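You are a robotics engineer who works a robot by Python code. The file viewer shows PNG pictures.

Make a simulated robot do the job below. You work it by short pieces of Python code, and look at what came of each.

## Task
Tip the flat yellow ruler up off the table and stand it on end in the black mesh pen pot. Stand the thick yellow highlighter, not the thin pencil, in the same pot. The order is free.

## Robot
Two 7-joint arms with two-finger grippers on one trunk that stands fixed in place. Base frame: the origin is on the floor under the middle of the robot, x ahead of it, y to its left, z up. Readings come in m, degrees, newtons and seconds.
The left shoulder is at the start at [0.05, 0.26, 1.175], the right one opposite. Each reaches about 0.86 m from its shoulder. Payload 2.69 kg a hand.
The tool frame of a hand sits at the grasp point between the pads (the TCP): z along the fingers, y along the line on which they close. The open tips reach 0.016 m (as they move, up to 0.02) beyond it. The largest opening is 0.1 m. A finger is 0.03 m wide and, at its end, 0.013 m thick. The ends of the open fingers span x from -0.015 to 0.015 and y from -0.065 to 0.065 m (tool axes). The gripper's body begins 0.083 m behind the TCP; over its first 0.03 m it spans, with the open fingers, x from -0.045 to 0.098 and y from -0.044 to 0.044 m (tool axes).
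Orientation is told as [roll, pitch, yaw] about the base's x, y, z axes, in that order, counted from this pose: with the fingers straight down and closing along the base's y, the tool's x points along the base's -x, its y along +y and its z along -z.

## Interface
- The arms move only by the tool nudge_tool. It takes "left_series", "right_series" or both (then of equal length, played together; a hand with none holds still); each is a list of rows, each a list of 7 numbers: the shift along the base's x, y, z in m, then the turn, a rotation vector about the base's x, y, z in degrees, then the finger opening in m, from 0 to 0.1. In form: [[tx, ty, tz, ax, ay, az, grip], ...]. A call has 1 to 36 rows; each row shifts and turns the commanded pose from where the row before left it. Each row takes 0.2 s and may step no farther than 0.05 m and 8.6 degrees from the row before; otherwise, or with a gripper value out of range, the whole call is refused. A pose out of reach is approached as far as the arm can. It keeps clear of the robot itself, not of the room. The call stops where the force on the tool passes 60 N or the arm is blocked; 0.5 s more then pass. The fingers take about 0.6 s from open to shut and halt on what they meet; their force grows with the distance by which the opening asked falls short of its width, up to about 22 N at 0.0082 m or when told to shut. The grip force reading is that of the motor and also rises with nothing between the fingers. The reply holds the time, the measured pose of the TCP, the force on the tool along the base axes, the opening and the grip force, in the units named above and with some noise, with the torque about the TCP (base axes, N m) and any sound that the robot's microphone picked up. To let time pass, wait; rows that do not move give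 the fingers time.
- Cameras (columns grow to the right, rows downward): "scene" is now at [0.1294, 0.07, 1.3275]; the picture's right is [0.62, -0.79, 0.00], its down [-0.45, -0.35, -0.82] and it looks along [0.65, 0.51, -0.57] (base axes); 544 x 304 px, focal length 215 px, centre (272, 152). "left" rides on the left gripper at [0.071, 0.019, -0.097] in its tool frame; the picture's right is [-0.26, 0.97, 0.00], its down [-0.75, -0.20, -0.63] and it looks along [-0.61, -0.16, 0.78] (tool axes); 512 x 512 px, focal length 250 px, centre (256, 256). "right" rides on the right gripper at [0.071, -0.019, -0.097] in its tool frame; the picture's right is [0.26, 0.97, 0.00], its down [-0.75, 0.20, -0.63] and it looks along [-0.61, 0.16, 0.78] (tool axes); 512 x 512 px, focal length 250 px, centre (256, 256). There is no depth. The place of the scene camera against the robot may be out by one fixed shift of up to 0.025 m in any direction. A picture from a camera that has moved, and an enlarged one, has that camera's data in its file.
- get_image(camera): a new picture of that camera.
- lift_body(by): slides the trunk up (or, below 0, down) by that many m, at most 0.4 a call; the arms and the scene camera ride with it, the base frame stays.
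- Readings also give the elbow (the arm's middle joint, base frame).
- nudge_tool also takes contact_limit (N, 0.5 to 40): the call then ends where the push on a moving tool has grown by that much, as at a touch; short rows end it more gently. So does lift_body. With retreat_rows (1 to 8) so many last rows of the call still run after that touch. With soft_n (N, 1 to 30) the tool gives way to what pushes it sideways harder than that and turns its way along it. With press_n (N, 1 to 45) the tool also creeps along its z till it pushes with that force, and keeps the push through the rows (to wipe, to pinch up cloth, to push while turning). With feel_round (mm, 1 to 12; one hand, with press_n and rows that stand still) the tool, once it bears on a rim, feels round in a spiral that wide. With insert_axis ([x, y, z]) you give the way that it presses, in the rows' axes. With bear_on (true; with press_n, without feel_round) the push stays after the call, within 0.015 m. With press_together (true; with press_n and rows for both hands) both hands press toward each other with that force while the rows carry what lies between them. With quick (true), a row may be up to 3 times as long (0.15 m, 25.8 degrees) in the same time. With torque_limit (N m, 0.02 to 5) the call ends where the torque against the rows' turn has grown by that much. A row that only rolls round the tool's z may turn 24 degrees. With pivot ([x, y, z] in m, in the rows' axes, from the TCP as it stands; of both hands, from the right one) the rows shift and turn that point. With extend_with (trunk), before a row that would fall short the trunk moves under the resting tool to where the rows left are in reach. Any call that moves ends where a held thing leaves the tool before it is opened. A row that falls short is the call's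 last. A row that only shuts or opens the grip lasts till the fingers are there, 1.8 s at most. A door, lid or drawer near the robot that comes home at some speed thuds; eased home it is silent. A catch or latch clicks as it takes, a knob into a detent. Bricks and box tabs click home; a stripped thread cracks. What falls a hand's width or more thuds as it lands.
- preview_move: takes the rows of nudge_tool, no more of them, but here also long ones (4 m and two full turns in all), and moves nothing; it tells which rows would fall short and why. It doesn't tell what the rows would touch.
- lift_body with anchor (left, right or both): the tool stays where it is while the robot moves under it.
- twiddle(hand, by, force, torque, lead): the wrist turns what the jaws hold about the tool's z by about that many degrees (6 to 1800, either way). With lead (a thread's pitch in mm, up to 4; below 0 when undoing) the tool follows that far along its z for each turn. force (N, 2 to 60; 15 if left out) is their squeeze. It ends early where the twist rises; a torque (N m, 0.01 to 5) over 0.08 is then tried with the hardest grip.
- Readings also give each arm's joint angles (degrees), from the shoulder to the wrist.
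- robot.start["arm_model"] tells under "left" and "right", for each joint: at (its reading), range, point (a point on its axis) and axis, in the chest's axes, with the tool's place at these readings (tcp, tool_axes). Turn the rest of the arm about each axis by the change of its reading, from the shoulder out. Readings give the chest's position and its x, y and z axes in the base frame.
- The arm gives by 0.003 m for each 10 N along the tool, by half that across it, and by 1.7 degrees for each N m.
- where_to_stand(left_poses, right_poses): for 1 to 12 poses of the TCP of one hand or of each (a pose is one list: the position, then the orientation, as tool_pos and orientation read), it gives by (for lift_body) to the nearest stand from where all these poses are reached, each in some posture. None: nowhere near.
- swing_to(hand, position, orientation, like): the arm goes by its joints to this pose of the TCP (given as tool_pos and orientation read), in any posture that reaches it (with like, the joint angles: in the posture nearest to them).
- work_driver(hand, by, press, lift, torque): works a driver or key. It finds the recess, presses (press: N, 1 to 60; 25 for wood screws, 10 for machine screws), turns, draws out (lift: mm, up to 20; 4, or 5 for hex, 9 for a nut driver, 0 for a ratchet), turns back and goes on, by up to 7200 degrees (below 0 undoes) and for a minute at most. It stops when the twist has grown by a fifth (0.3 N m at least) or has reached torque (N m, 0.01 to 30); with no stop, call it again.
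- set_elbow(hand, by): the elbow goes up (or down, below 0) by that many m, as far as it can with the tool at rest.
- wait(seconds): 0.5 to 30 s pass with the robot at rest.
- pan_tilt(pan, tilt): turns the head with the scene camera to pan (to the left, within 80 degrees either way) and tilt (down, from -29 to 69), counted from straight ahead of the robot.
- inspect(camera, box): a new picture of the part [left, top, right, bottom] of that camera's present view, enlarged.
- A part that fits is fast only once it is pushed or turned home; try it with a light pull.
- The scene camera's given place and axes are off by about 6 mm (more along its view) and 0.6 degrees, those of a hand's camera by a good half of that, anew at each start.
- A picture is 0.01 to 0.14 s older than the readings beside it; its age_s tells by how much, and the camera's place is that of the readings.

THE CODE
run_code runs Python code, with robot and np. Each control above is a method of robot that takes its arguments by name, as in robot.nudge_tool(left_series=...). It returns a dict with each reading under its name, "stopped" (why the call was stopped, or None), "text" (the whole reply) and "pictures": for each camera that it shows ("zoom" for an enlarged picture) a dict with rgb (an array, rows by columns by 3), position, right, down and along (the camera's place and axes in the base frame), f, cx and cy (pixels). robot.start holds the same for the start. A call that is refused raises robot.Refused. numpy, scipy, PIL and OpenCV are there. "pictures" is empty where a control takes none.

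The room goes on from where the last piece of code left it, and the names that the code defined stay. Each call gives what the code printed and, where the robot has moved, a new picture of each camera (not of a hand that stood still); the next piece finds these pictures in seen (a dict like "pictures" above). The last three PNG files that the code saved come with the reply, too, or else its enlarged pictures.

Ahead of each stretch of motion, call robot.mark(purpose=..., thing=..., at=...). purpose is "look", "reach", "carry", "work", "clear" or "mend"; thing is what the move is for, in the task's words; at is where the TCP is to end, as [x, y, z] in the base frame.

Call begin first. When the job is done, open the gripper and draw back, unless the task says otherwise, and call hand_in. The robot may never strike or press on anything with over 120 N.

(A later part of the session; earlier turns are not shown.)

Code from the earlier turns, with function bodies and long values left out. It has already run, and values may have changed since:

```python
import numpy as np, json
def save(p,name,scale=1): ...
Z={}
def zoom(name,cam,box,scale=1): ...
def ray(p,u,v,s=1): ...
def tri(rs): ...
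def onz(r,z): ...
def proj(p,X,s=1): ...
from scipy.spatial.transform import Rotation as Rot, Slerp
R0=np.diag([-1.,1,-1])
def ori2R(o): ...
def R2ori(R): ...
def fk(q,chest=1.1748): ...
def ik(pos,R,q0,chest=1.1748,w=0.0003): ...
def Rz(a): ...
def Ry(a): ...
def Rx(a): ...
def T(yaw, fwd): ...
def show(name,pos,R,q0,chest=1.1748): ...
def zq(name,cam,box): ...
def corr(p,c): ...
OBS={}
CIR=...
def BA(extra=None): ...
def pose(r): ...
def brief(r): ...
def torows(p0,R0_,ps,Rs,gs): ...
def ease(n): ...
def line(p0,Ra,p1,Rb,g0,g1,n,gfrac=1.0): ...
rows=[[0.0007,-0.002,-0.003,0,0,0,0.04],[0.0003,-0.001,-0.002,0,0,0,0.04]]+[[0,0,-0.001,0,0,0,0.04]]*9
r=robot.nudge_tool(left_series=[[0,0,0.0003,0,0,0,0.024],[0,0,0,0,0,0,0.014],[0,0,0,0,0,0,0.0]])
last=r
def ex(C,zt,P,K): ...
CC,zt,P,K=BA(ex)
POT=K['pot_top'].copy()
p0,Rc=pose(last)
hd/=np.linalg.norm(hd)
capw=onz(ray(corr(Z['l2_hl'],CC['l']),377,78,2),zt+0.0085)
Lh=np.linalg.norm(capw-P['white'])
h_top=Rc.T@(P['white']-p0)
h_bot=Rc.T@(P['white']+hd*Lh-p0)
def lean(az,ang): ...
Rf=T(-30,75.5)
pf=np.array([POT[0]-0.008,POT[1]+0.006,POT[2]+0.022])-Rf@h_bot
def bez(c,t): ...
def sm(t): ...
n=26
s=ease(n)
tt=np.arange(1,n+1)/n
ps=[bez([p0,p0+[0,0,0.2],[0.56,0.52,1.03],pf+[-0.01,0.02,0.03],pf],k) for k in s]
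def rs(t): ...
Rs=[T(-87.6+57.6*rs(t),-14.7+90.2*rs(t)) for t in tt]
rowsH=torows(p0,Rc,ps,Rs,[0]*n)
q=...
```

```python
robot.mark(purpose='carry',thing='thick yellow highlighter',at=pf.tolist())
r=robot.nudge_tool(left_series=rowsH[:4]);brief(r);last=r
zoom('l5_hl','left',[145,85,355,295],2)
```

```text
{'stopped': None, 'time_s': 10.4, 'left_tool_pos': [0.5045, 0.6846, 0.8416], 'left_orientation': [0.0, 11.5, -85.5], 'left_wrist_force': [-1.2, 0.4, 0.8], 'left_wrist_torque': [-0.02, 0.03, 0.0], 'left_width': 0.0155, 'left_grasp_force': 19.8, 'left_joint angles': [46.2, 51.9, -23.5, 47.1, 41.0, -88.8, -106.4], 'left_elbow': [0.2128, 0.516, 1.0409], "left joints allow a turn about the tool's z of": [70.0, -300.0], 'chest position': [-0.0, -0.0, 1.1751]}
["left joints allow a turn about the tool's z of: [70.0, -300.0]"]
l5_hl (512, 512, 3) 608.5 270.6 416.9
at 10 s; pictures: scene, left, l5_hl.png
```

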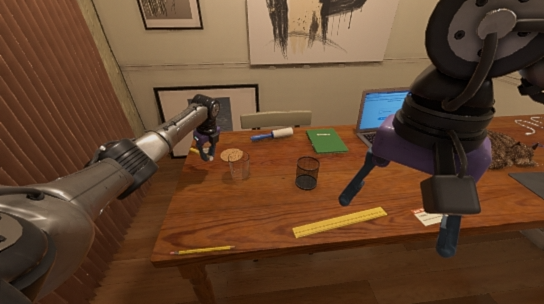

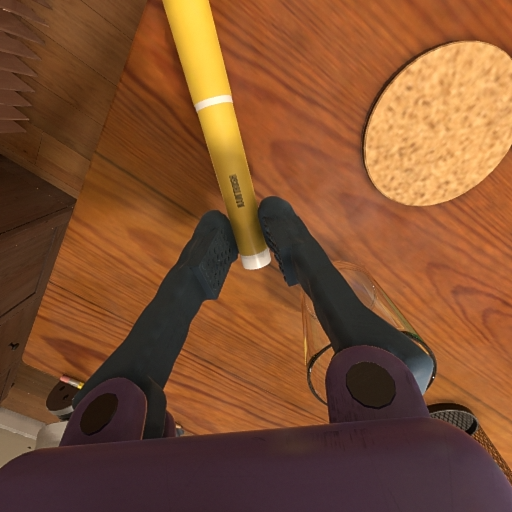

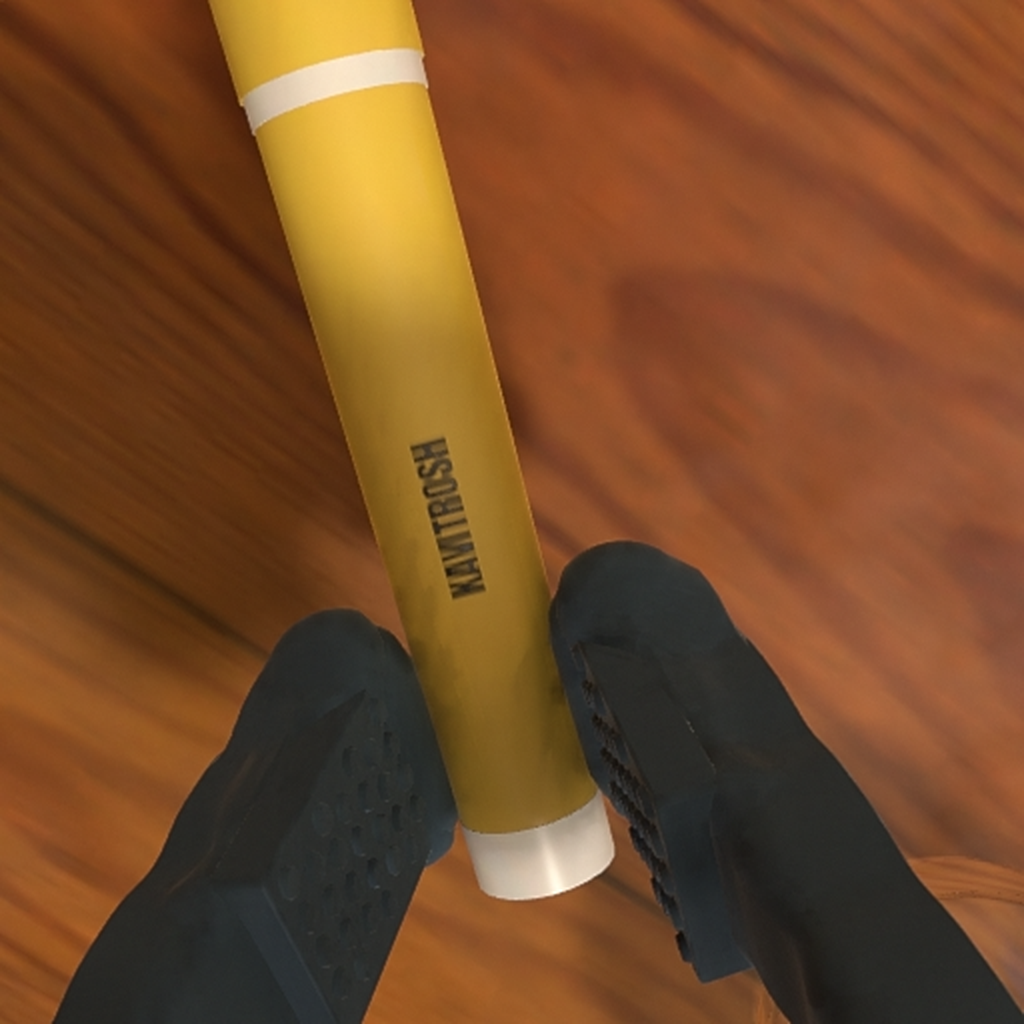

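```python
r=robot.nudge_tool(left_series=rowsH[4:]);brief(r);last=r
zoom('s6','scene',[235,110,385,195],2)
zoom('r6','right',[285,258,425,398],2)
p0,Rc=pose(last)
ps_=corr(Z['s6'],CC['s'])
print(proj(ps_,p0+Rc@h_top,2),proj(ps_,p0+Rc@h_bot,2),proj(ps_,POT[:3],2))
```

```text
{'stopped': 'stopped in row 19 (left hand): the held thing left the tool; the commanded pose is now the measured one', 'time_s': 14.4, 'left_tool_pos': [0.6624, 0.3788, 0.9852], 'left_orientation': [0.1, -69.1, -34.2], 'left_wrist_force': [1.1, -0.1, 0.5], 'left_wrist_torque': [0.01, 0.0, 0.01], 'left_width': 0.0, 'left_grasp_force': 21.0, 'left_joint angles': [31.8, 23.5, 12.5, 81.0, 65.2, -69.0, -47.7], 'left_elbow': [0.2228, 0.3954, 0.9287], "left joints allow a turn about the tool's z of": [130.0, -300.0], 'chest position': [-0.0008, -0.0002, 1.1742]}
["left joints allow a turn about the tool's z of: [130.0, -300.0]", 'stopped in row 19 (left hand): the held thing left the tool; the commanded pose is now the measured one']
s6 (304, 544, 3) 769.3 136.1 150.2
r6 (512, 512, 3) 912.7 -106.1 -7.3
[519.7559 100.1275] [469.6749 331.3147] [532.2777 375.2924]
at 15 s; pictures: scene, left, s6.png, r6.png
```

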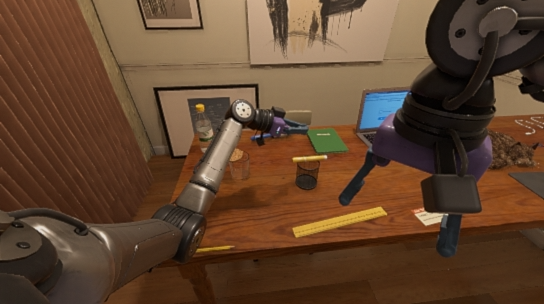

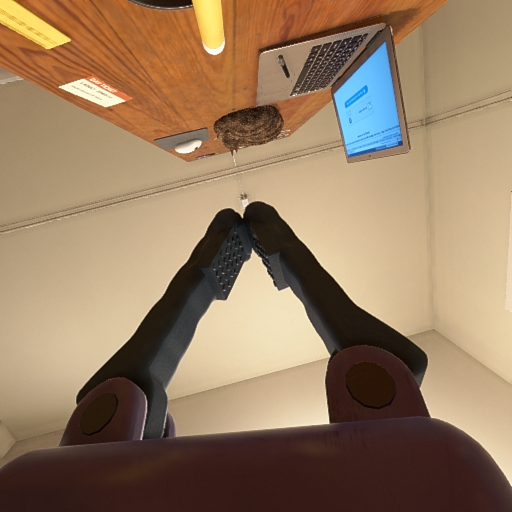

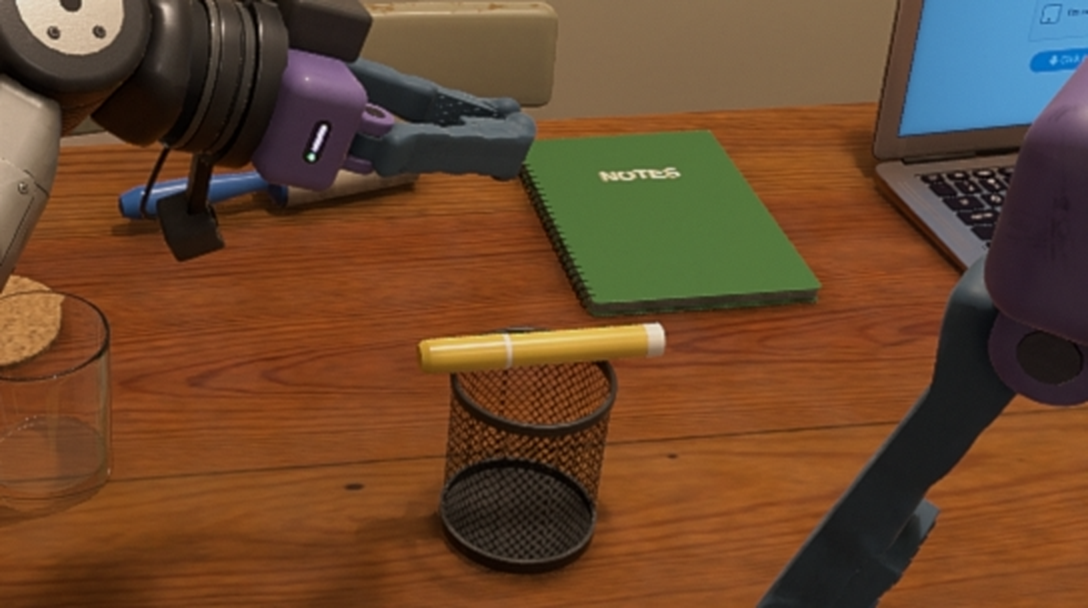

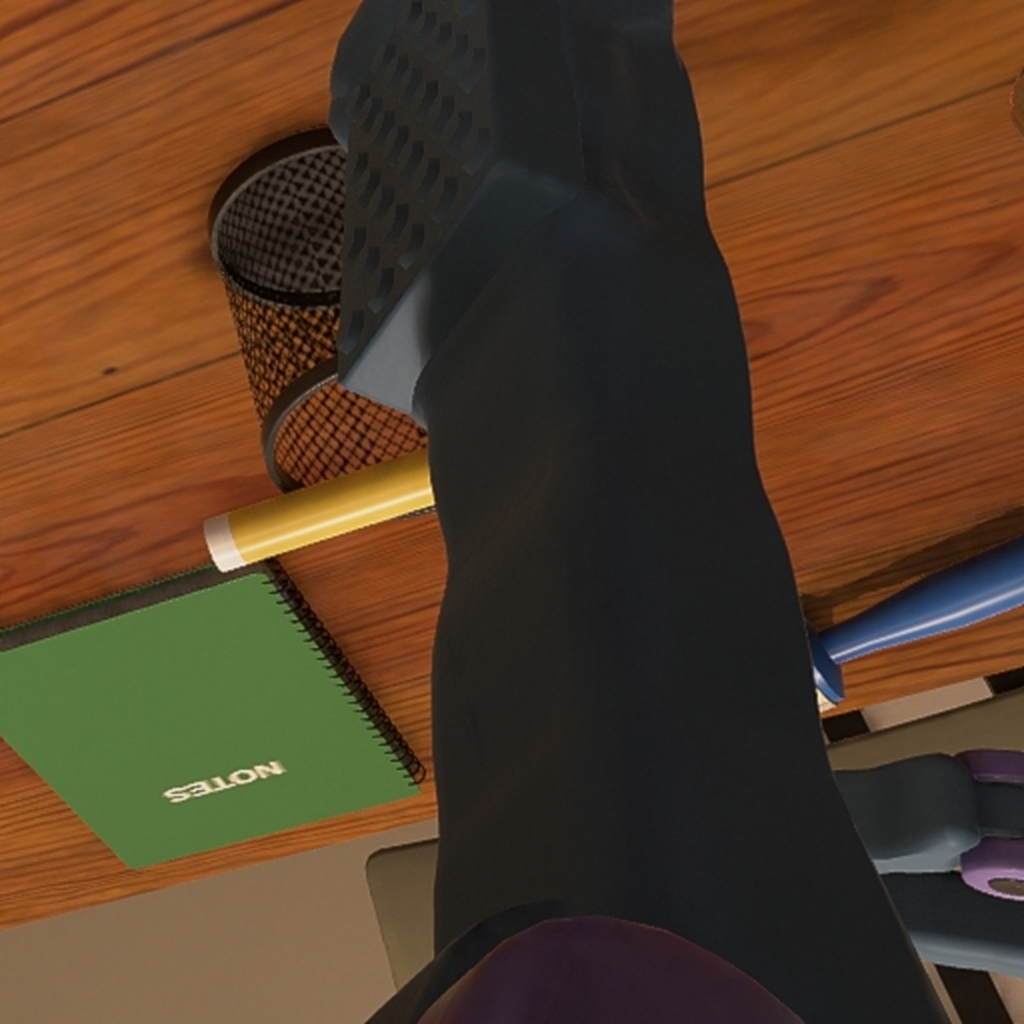

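```python
zoom('s7','scene',[262,146,353,197],2)
zoom('r7','right',[285,280,371,366],2)
zoom('l7','left',[115,0,255,140],2)
```

```text
s7 (304, 544, 3) 1282.1 60.4 35.8
r7 (512, 512, 3) 1485.9 -172.7 -142.9
l7 (512, 512, 3) 912.7 515.7 936.2
at 15 s; pictures: s7.png, r7.png, l7.png
```

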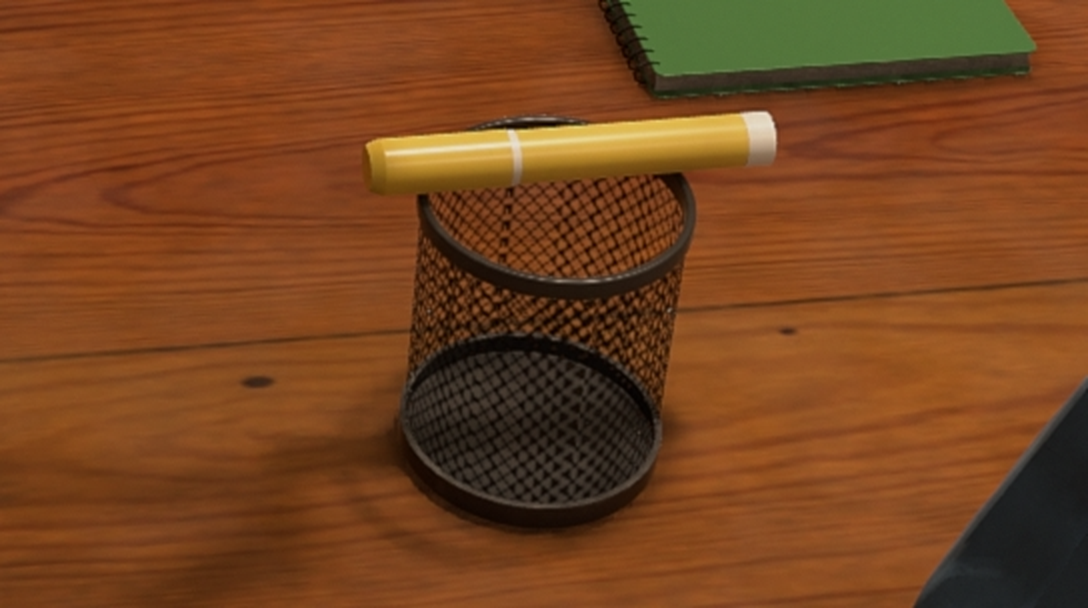

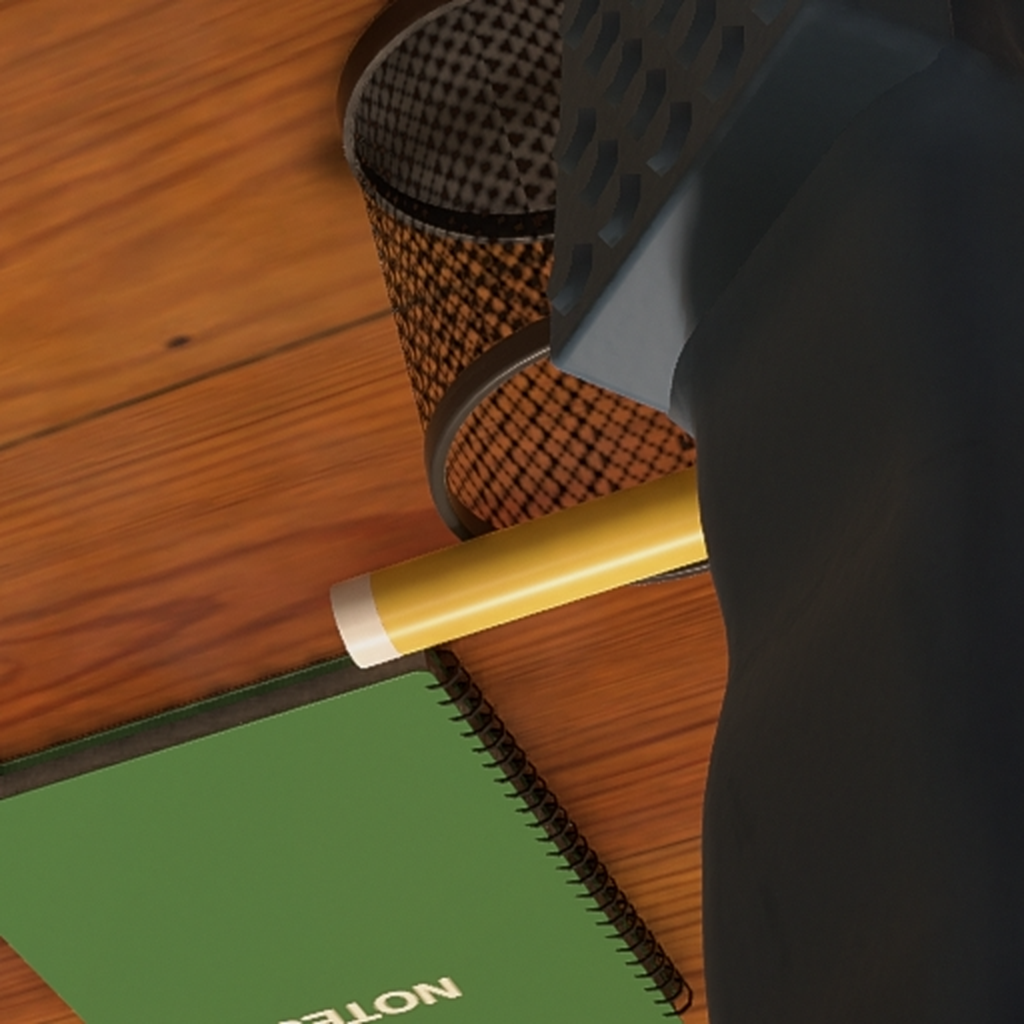

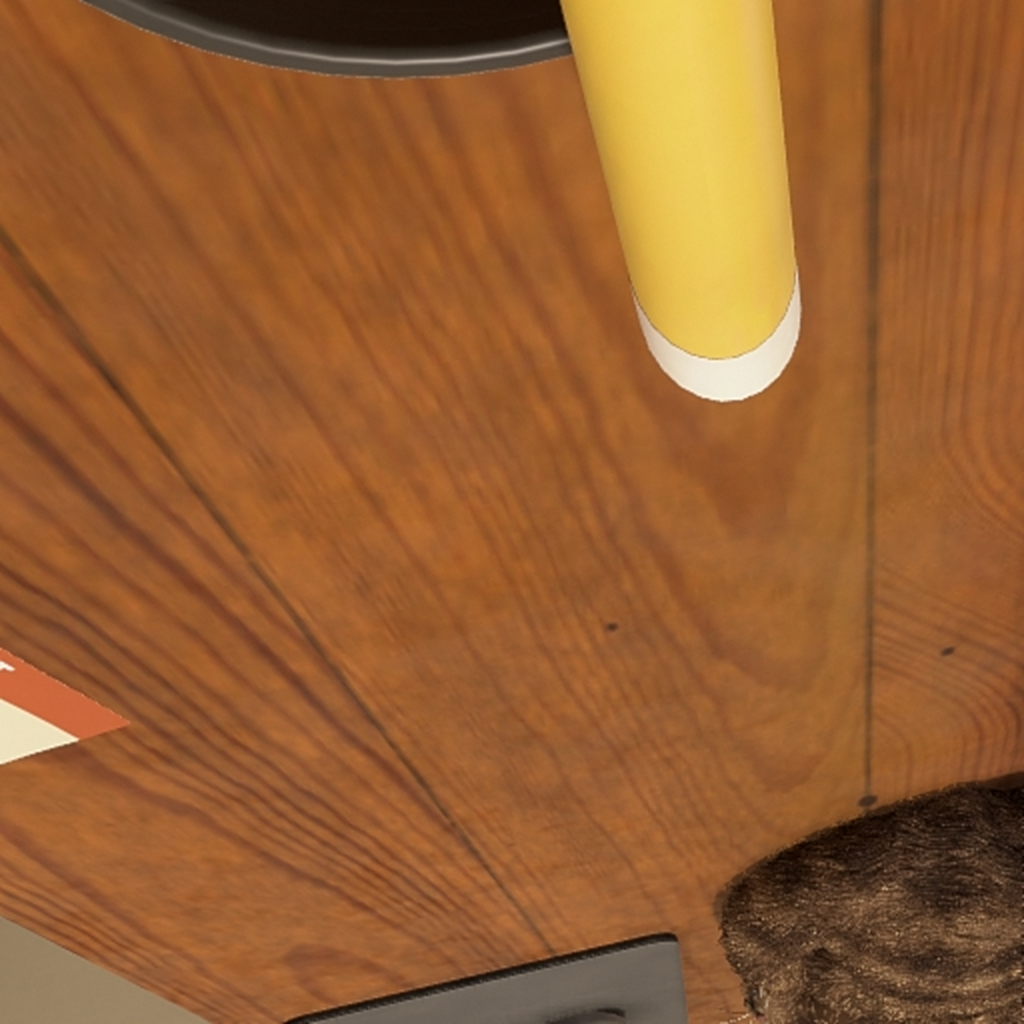

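```python
def cr(n,u,v,s=2): return ray(corr(Z[n],CC[n[0]]),u,v,s)
OBS['w2']=(None,[('s7',768,138,2),('r7',351,626,2),('l7',720,325,2)])
OBS['k4'][1].append(('s7',787,330,2))
CIR['pot_top'].append(('l7',2,[(400,78),(240,60),(560,56),(100,10)]))
CC,zt,P,K=BA(ex);print(CC,zt,K['pot_top'],P['w2'])
POT=K['pot_top'].copy()
W=P['w2'];Cp=onz(cr('s7',368,168),W[2]+0.0005);print(Cp,np.linalg.norm(W-Cp))
u=(W-Cp);u[2]=0;u/=np.linalg.norm(u);az=np.degrees(np.arctan2(u[1],u[0]));nrm=np.array([-u[1],u[0],0])
print('az',az,'white along/lat',(W-POT[:3])@u,(W-POT[:3])@nrm,'cap',(Cp-POT[:3])@u)
print(onz(cr('l7',666,0),W[2]),(onz(cr('l7',666,0),W[2])-W)@nrm)
for roll in (35,45,55):
    Rg=Rz(az)@Rx(roll)@R0
    print(Rg[:,2]);q=show('g%d'%roll,W-0.009*u,Rg,[45,10,-10,45,30,-60,-30]);print(np.linalg.norm(fk(q)[2][5]-[0.05,0.26,1.175]))
```

```text
rms 0.4600829316604124 max 2.2426646933499845
sd zt 0.0007906364890380111 sd l [0.001  0.001  0.0006 0.0017 0.0022 0.0019]
{'l': array([ 0.0049,  0.0001, -0.0001, -0.001 ,  0.0002, -0.0076]), 'r': array([ 0.0001,  0.001 , -0.0023,  0.0046,  0.0007,  0.0016]), 's': array([-0.0024,  0.0042,  0.0179, -0.0011, -0.0079, -0.0088])} 0.7499432031510297 [0.6895 0.3548 0.8485 0.041 ] [0.7428 0.3146 0.8583]
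[0.6546 0.3985 0.8588] 0.12176086327023647
az -43.575610575475814 white along/lat 0.06642519465933788 0.007588868302653061 cap -0.05533464200412525
[0.7095 0.347  0.8583] 0.000551125387296324
[ 0.3954  0.4155 -0.8192]
g35 [ 59.   9. -32.  40.   1. -76. -28.] 0.0 elbow [0.341  0.2988 1.0228] wrist [0.6552 0.2356 1.0262]
0.6236865879293892
[ 0.4874  0.5123 -0.7071]
g45 [ 55.   9. -35.  47.  -8. -75. -21.] 0.0 elbow [0.3277 0.3023 1.0005] wrist [0.6363 0.2157 1.0032]
0.6125603118922213
[ 0.5647  0.5934 -0.5736]
g55 [ 52.  10. -39.  49. -18. -72. -15.] 0.0 elbow [0.3173 0.3028 0.9851] wrist [0.6205 0.1991 0.9759]
0.6073041439378417
at 15 s; pictures: none, as the robot has not moved
```

```python
Rg=Rz(az)@Rx(35)@R0
pg=W-0.0065*u-0.002*Rg[:,2]
pp=pg-0.042*Rg[:,2]
p0,Rc=pose(last)
n=13;s=ease(n);sl=Slerp([0,1],Rot.from_matrix([Rc,Rg]))
ps=[bez([p0,pp-0.07*Rg[:,2]+[0.01,0.03,0.02],pp],k) for k in s];Rs=sl(np.clip(s,0,1)).as_matrix()
rows=torows(p0,Rc,ps,Rs,[min(0.04,0.015+0.005*i) for i in range(n)])
print(np.max(np.linalg.norm(np.array(rows)[:,3:6],axis=1)),min((p+R@[0.098,y,-0.083])[2] for p,R in zip(ps,Rs) for y in(-0.01,0.044)))
pv=robot.preview_move(left_series=rows+[[*(pg-pp),0,0,0,0.04]])['text'];print(pv)
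if pv.startswith('every'):
    robot.mark(purpose='mend',thing='thick yellow highlighter',at=pg.tolist())
    r=robot.nudge_tool(left_series=rows);brief(r);last=r
    zoom('l8','left',[130,70,370,310],2)
    zoom('s8','scene',[275,130,366,181],2)
```

```text
7.563043117942246 0.9267031347300996
every row is in reach
{'stopped': None, 'time_s': 17.8, 'left_tool_pos': [0.721, 0.3008, 0.8951], 'left_orientation': [35.0, -0.1, -43.3], 'left_wrist_force': [0.2, -0.3, 0.1], 'left_wrist_torque': [-0.02, 0.03, -0.02], 'left_width': 0.0403, 'left_grasp_force': 0.0, 'left_joint angles': [58.9, 11.0, -35.7, 51.6, 4.5, -85.7, -25.6], 'left_elbow': [0.3368, 0.3124, 1.0205], "left joints allow a turn about the tool's z of": [160.0, -220.0], 'chest position': [-0.0008, -0.0003, 1.1742]}
["left joints allow a turn about the tool's z of: [160.0, -220.0]"]
l8 (512, 512, 3) 532.4 268.8 396.8
s8 (304, 544, 3) 1282.1 -17.1 131.1
at 18 s; pictures: scene, left, l8.png, s8.png
```

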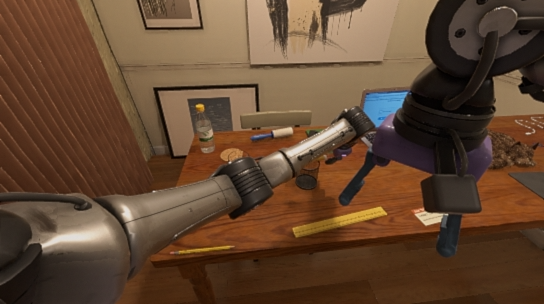

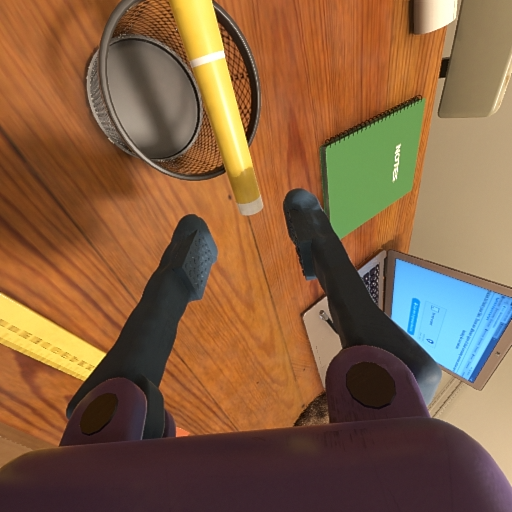

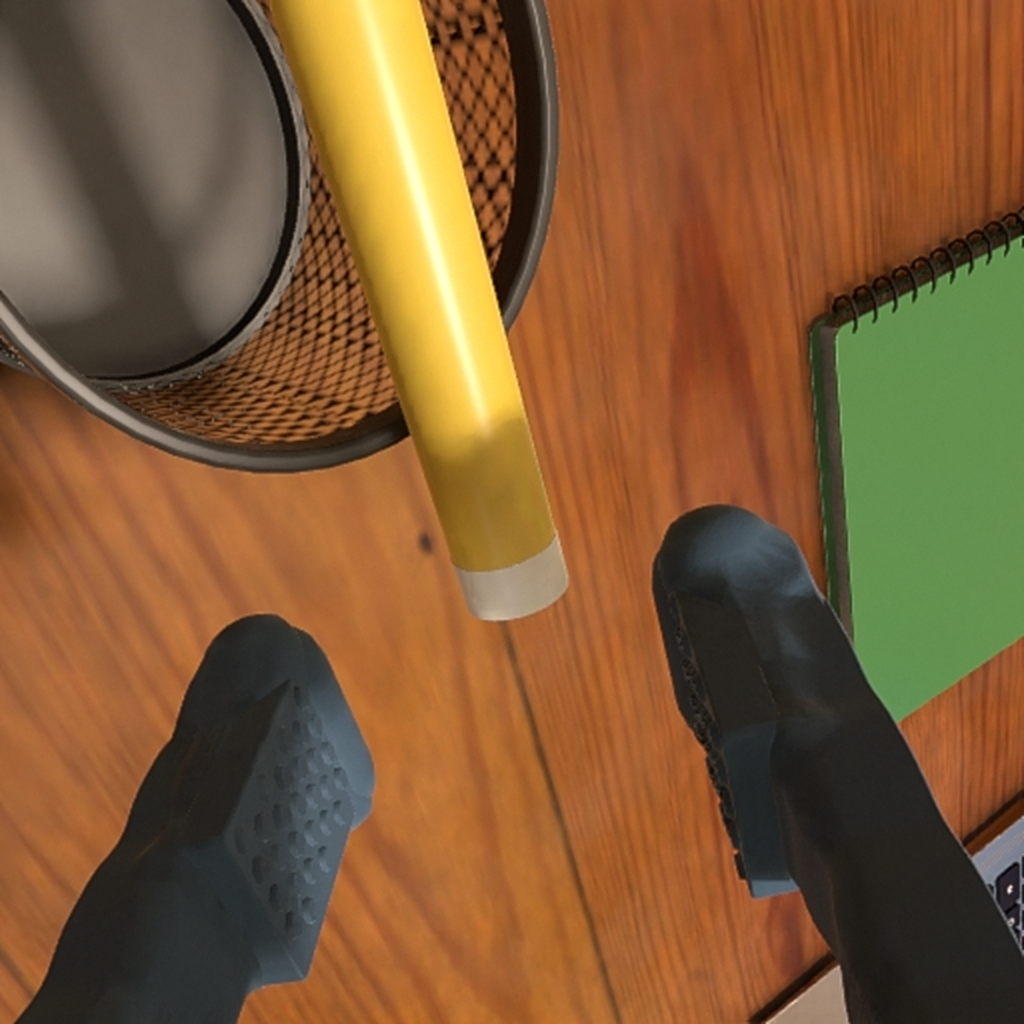

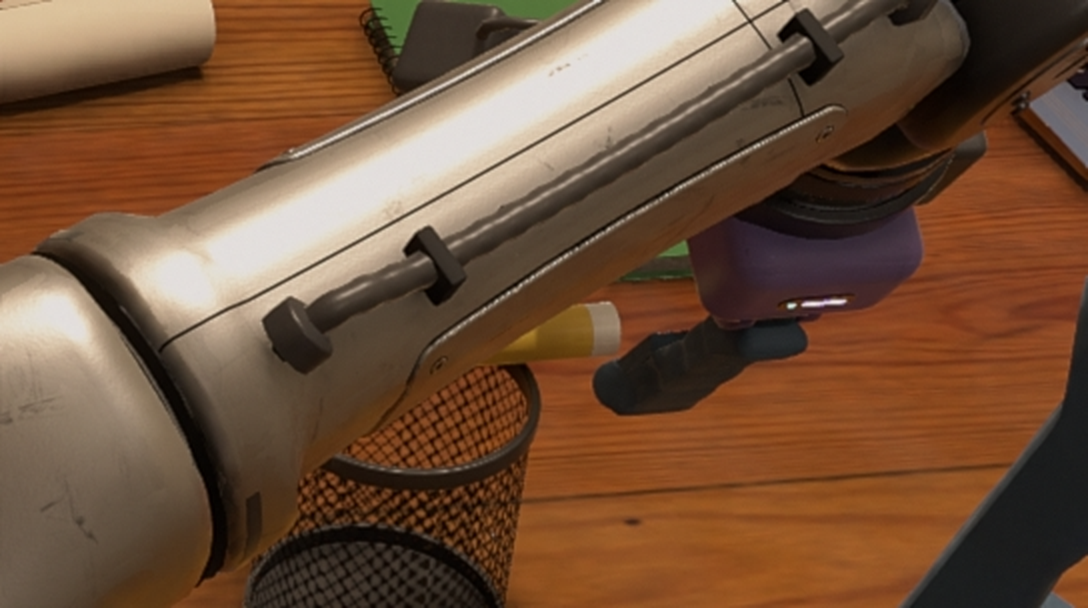

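```python
Z['l8f']=seen['left']
OBS['w2'][1].append(('l8',518,592,2));OBS['k4'][1].append(('l8',425,542,2));OBS['nb'][1].append(('l8',837,331,2))
CIR['pot_top'].append(('l8',2,[(557,130),(275,473),(100,421),(535,275),(380,451)]))
CIR['pot_top'].append(('l8f',1,[(99,60),(120,3)]))
CC,zt,P,K=BA(ex);print(CC['l'],zt,K['pot_top'],P['w2'])
POT=K['pot_top'].copy();W=P['w2']
p0,Rc=pose(last)
print('white in tool',Rc.T@(W-p0),Rc.T@(onz(cr('l8',518,592),W[2])-p0),'axis',Rc.T@(onz(cr('l8',345,0),W[2])-p0),'pot',Rc.T@(POT[:3]-p0))
zoom('l8_rul','left',[0,280,110,390],2)
zoom('l8_f','left',[265,175,375,285],2)
```

```text
rms 0.48628204048774765 max 2.264977295534527
sd zt 0.0006119868118165107 sd l [0.0009 0.0008 0.0004 0.0014 0.0018 0.0014]
[ 0.005   0.0008 -0.0005  0.0002 -0.0005 -0.0065] 0.7507628660737447 [0.6901 0.3546 0.8484 0.0408] [0.7425 0.3151 0.8587]
white in tool [-0.0058 -0.0003  0.0443] [-0.0058 -0.      0.0445] axis [0.0675 0.0009 0.045 ] pot [ 0.0595 -0.012   0.0485]
l8_rul (512, 512, 3) 1161.7 1191.6 -111.7
l8_f (512, 512, 3) 1161.7 -41.9 377.0
at 18 s; pictures: l8_rul.png, l8_f.png
```

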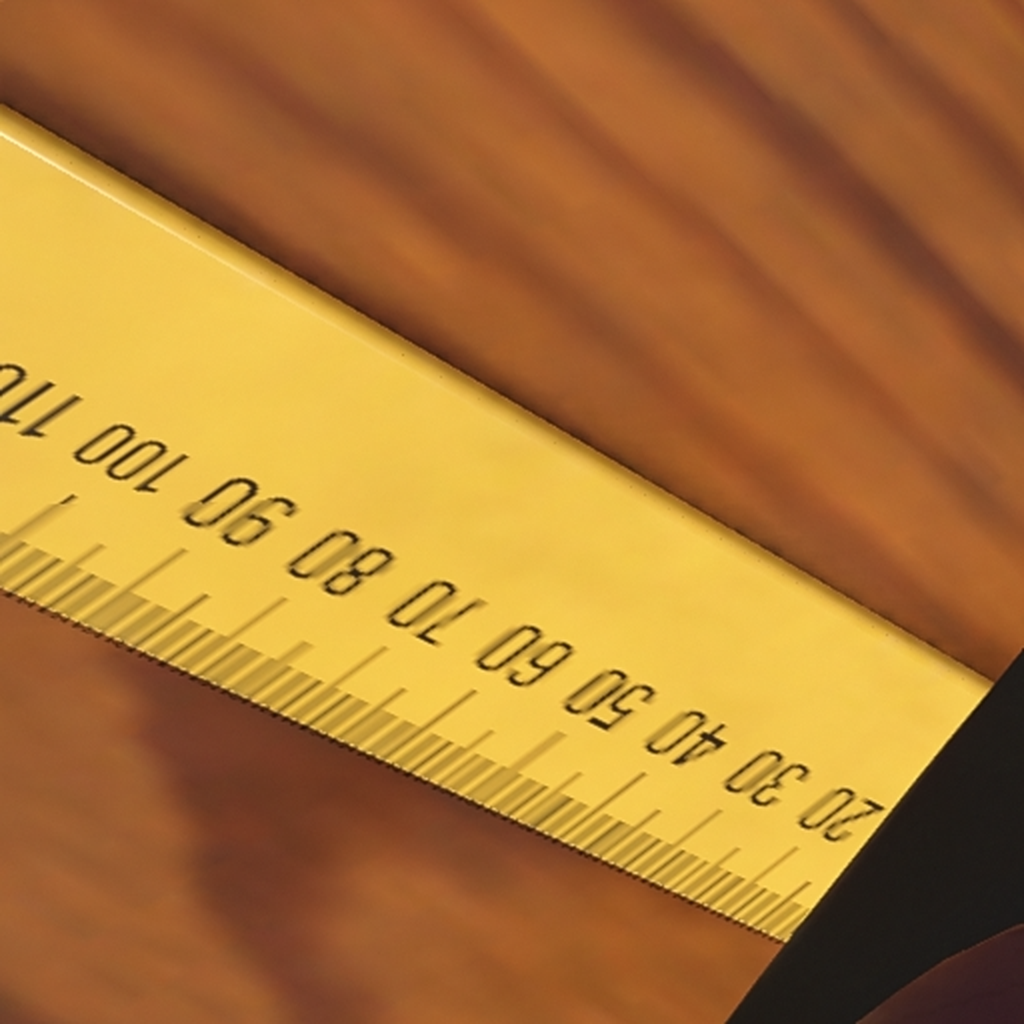

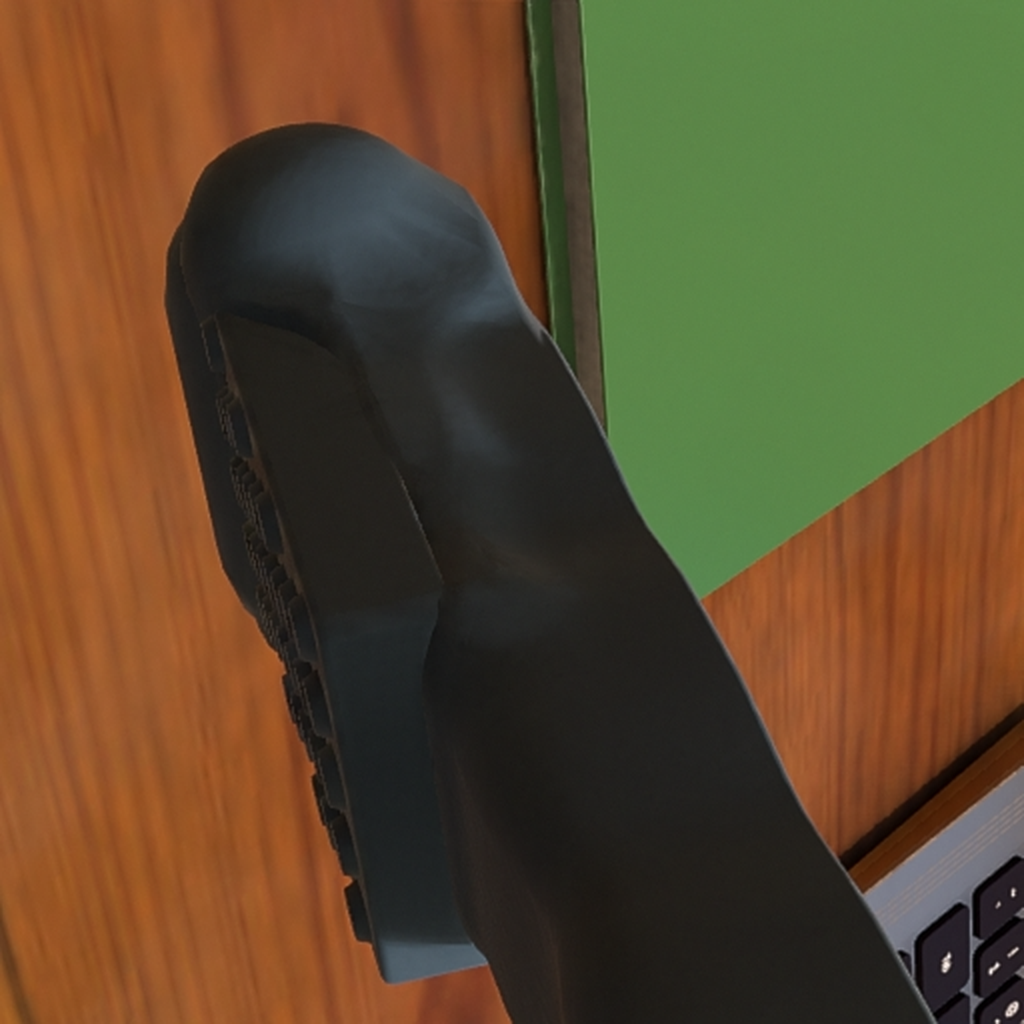

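```python
d=Rc@np.array([0.001,0.0005,0.0425])
robot.mark(purpose='mend',thing='thick yellow highlighter',at=(p0+d).tolist())
rows=line(p0,Rc,p0+d,Rc,0.04,0.034,6)
for rw in rows: rw[6]=0.034
rows+=[[0,0,0,0,0,0,g] for g in (0.027,0.021,0.017,0.0135,0.008)]
r=robot.nudge_tool(left_series=rows);brief(r);last=r
zoom('l9','left',[145,85,355,295],2)
zoom('s9','scene',[275,130,366,181],2)
zoom('r9','right',[265,290,351,376],2)
```

```text
{'stopped': None, 'time_s': 20.6, 'left_tool_pos': [0.7369, 0.3197, 0.8604], 'left_orientation': [35.0, -0.1, -43.3], 'left_wrist_force': [0.3, 0.0, 0.0], 'left_mean force': [-0.12, -0.14, 0.1], 'left_wrist_torque': [0.01, -0.03, -0.03], 'left_width': 0.0086, 'left_grasp_force': 1.9, 'left_joint angles': [60.6, 9.3, -35.8, 39.8, 4.2, -76.3, -26.2], 'left_elbow': [0.3466, 0.3015, 1.0283], "left joints allow a turn about the tool's z of": [160.0, -210.0], 'chest position': [-0.0008, -0.0002, 1.1742]}
["left joints allow a turn about the tool's z of: [160.0, -210.0]"]
l9 (512, 512, 3) 608.5 270.6 416.9
s9 (304, 544, 3) 1282.1 -17.1 131.1
r9 (512, 512, 3) 1485.9 -53.6 -202.4
at 21 s; pictures: scene, left, l9.png, s9.png, r9.png
```

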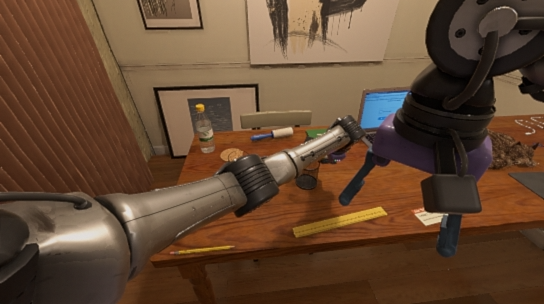

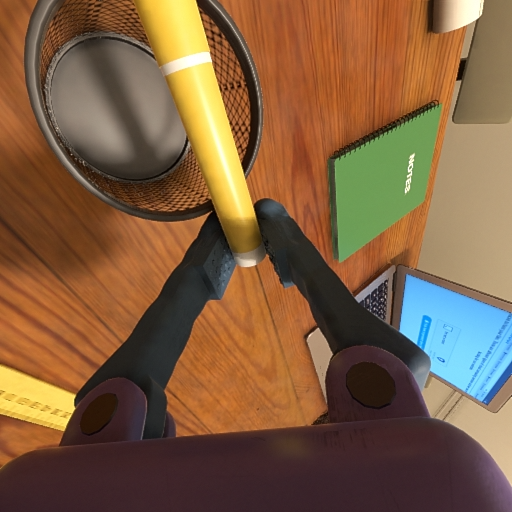

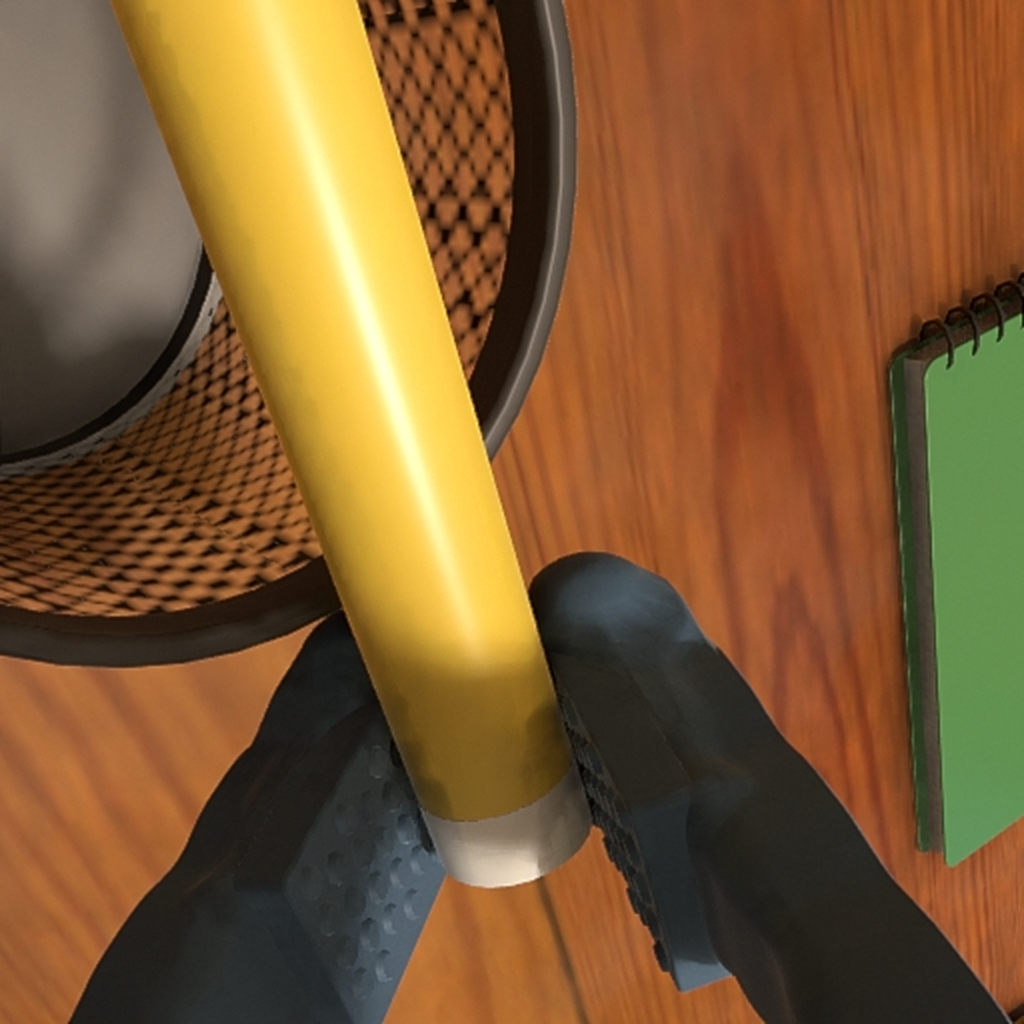

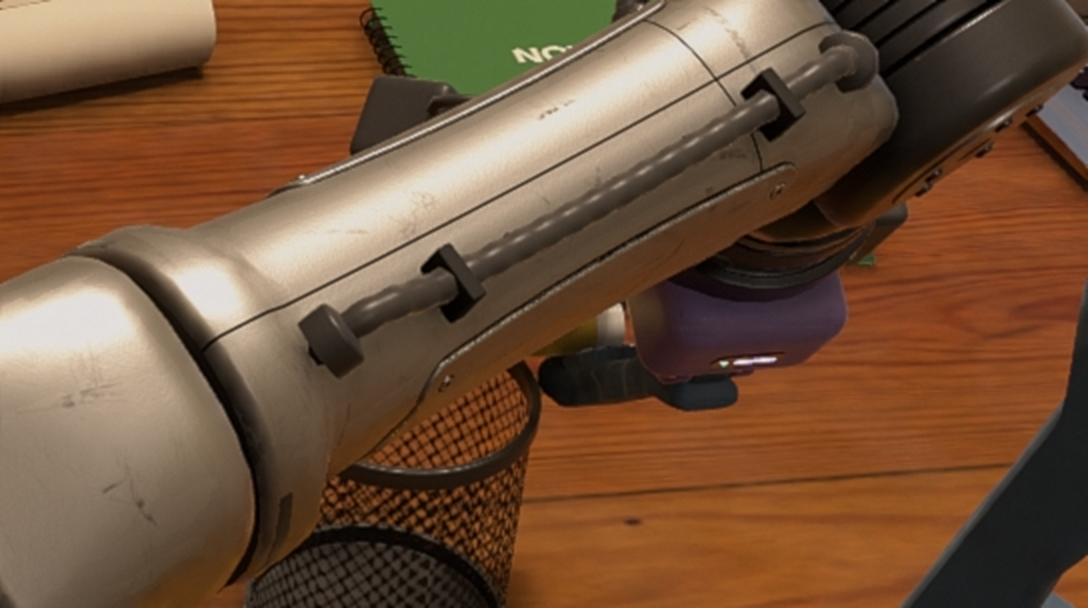

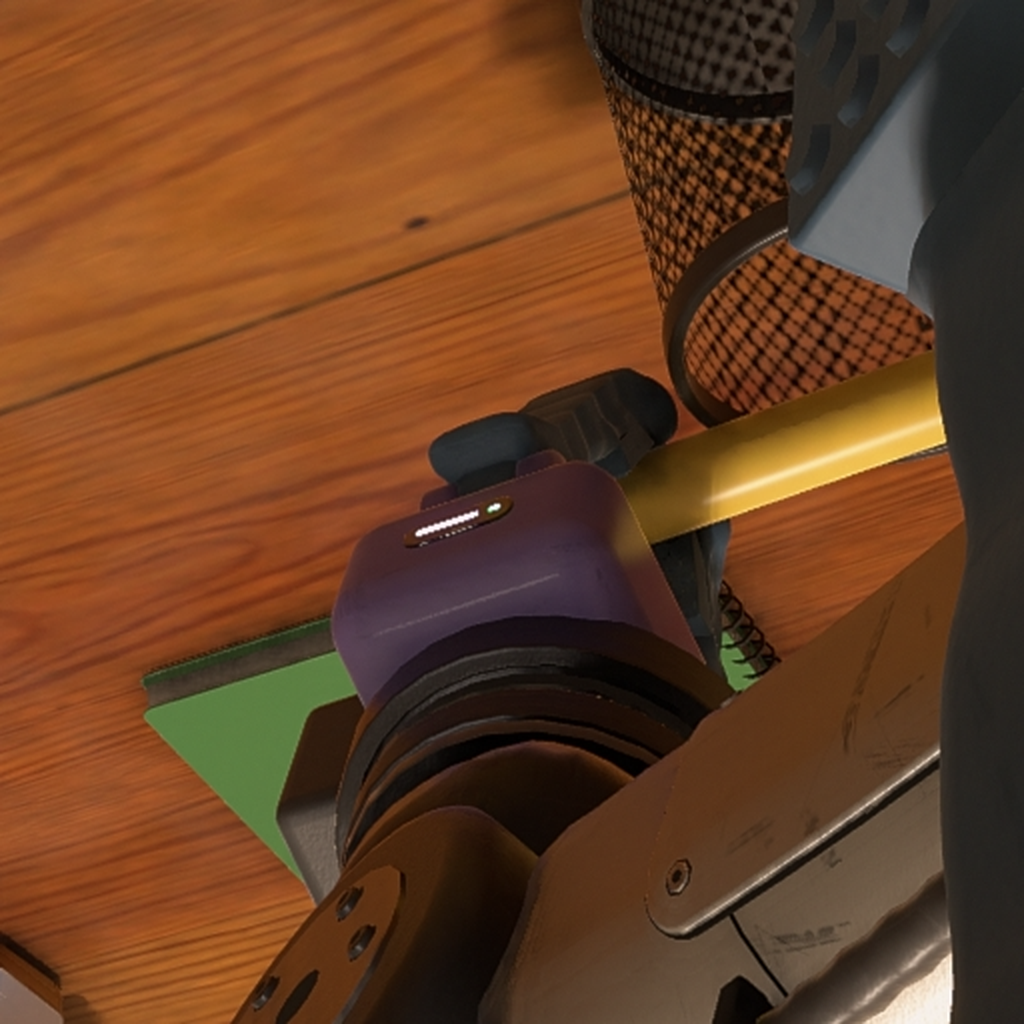

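```python
p0,Rc=pose(last)
h_top=Rc.T@(W-p0);h_bot=Rc.T@(W-0.1226*u-p0);print(h_top,h_bot)
Rf=T(-8,86)
b0=p0+Rc@h_bot;b1=np.array([POT[0]+0.010,POT[1]-0.001,POT[2]+0.012])
n=16;s=ease(n);tt=np.arange(1,n+1)/n;sl=Slerp([0,1],Rot.from_matrix([Rc,Rf]))
k=np.clip((tt-0.06)/0.94,0,1);Rs=sl(0.4*k+0.6*sm(k)).as_matrix()
bs=[bez([b0,b0+[0,0,0.04],b1+[0,0,0.022],b1],t) for t in tt]
ps=[b-R@h_bot for b,R in zip(bs,Rs)]
rows=[[0,0,0,0,0,0,0.0035]]+torows(p0,Rc,ps,Rs,[0.0035]*n)
def potclear(X):
    d=np.linalg.norm(X[:2]-POT[:2])-0.041;h=X[2]-POT[2];return np.hypot(max(d,0),max(h,0))
print(ps[-1],np.max(np.linalg.norm(np.array(rows)[:,3:6],axis=1)),min(potclear(p+R@[0.098,y,-0.083]) for p,R in zip(ps,Rs) for y in(-0.01,0.044)))
pv=robot.preview_move(left_series=rows+[[0.015,0,-0.105,0,6,0,0.0035]])['text'];print(pv)
if pv.startswith('every'):
    robot.mark(purpose='carry',thing='thick yellow highlighter',at=ps[-1].tolist())
    r=robot.nudge_tool(left_series=rows);brief(r);last=r
    zoom('l10','left',[145,85,355,295],2)
    zoom('s10','scene',[235,110,385,195],2)
    p0,Rc=pose(last);ps_=corr(Z['s10'],CC['s'])
    print(proj(ps_,p0+Rc@h_top,2),proj(ps_,p0+Rc@h_bot,2),proj(ps_,POT[:3],2))
```

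```text
[-0.0072 -0.0006  0.0018] [0.1154 0.     0.0019]
[0.7061 0.3527 0.9756] 7.482353867336834 0.04835421877222187
every row is in reach
{'stopped': None, 'time_s': 24.7, 'left_tool_pos': [0.7057, 0.353, 0.975], 'left_orientation': [3.0, -86.1, -10.8], 'left_wrist_force': [0.0, -0.1, 0.4], 'left_wrist_torque': [0.01, 0.01, 0.04], 'left_width': 0.0086, 'left_grasp_force': 15.4, 'left_joint angles': [24.4, 22.3, -4.1, 85.5, 37.8, -23.2, -14.0], 'left_elbow': [0.1964, 0.3846, 0.9021], "left joints allow a turn about the tool's z of": [330.0, -110.0], 'chest position': [-0.0008, -0.0002, 1.1742]}
["left joints allow a turn about the tool's z of: [330.0, -110.0]"]
l10 (512, 512, 3) 608.5 270.6 416.9
s10 (304, 544, 3) 769.3 136.1 150.2
[587.4564 123.7783] [546.2983 347.7665] [533.1102 375.2493]
at 25 s; pictures: scene, left, l10.png, s10.png
```

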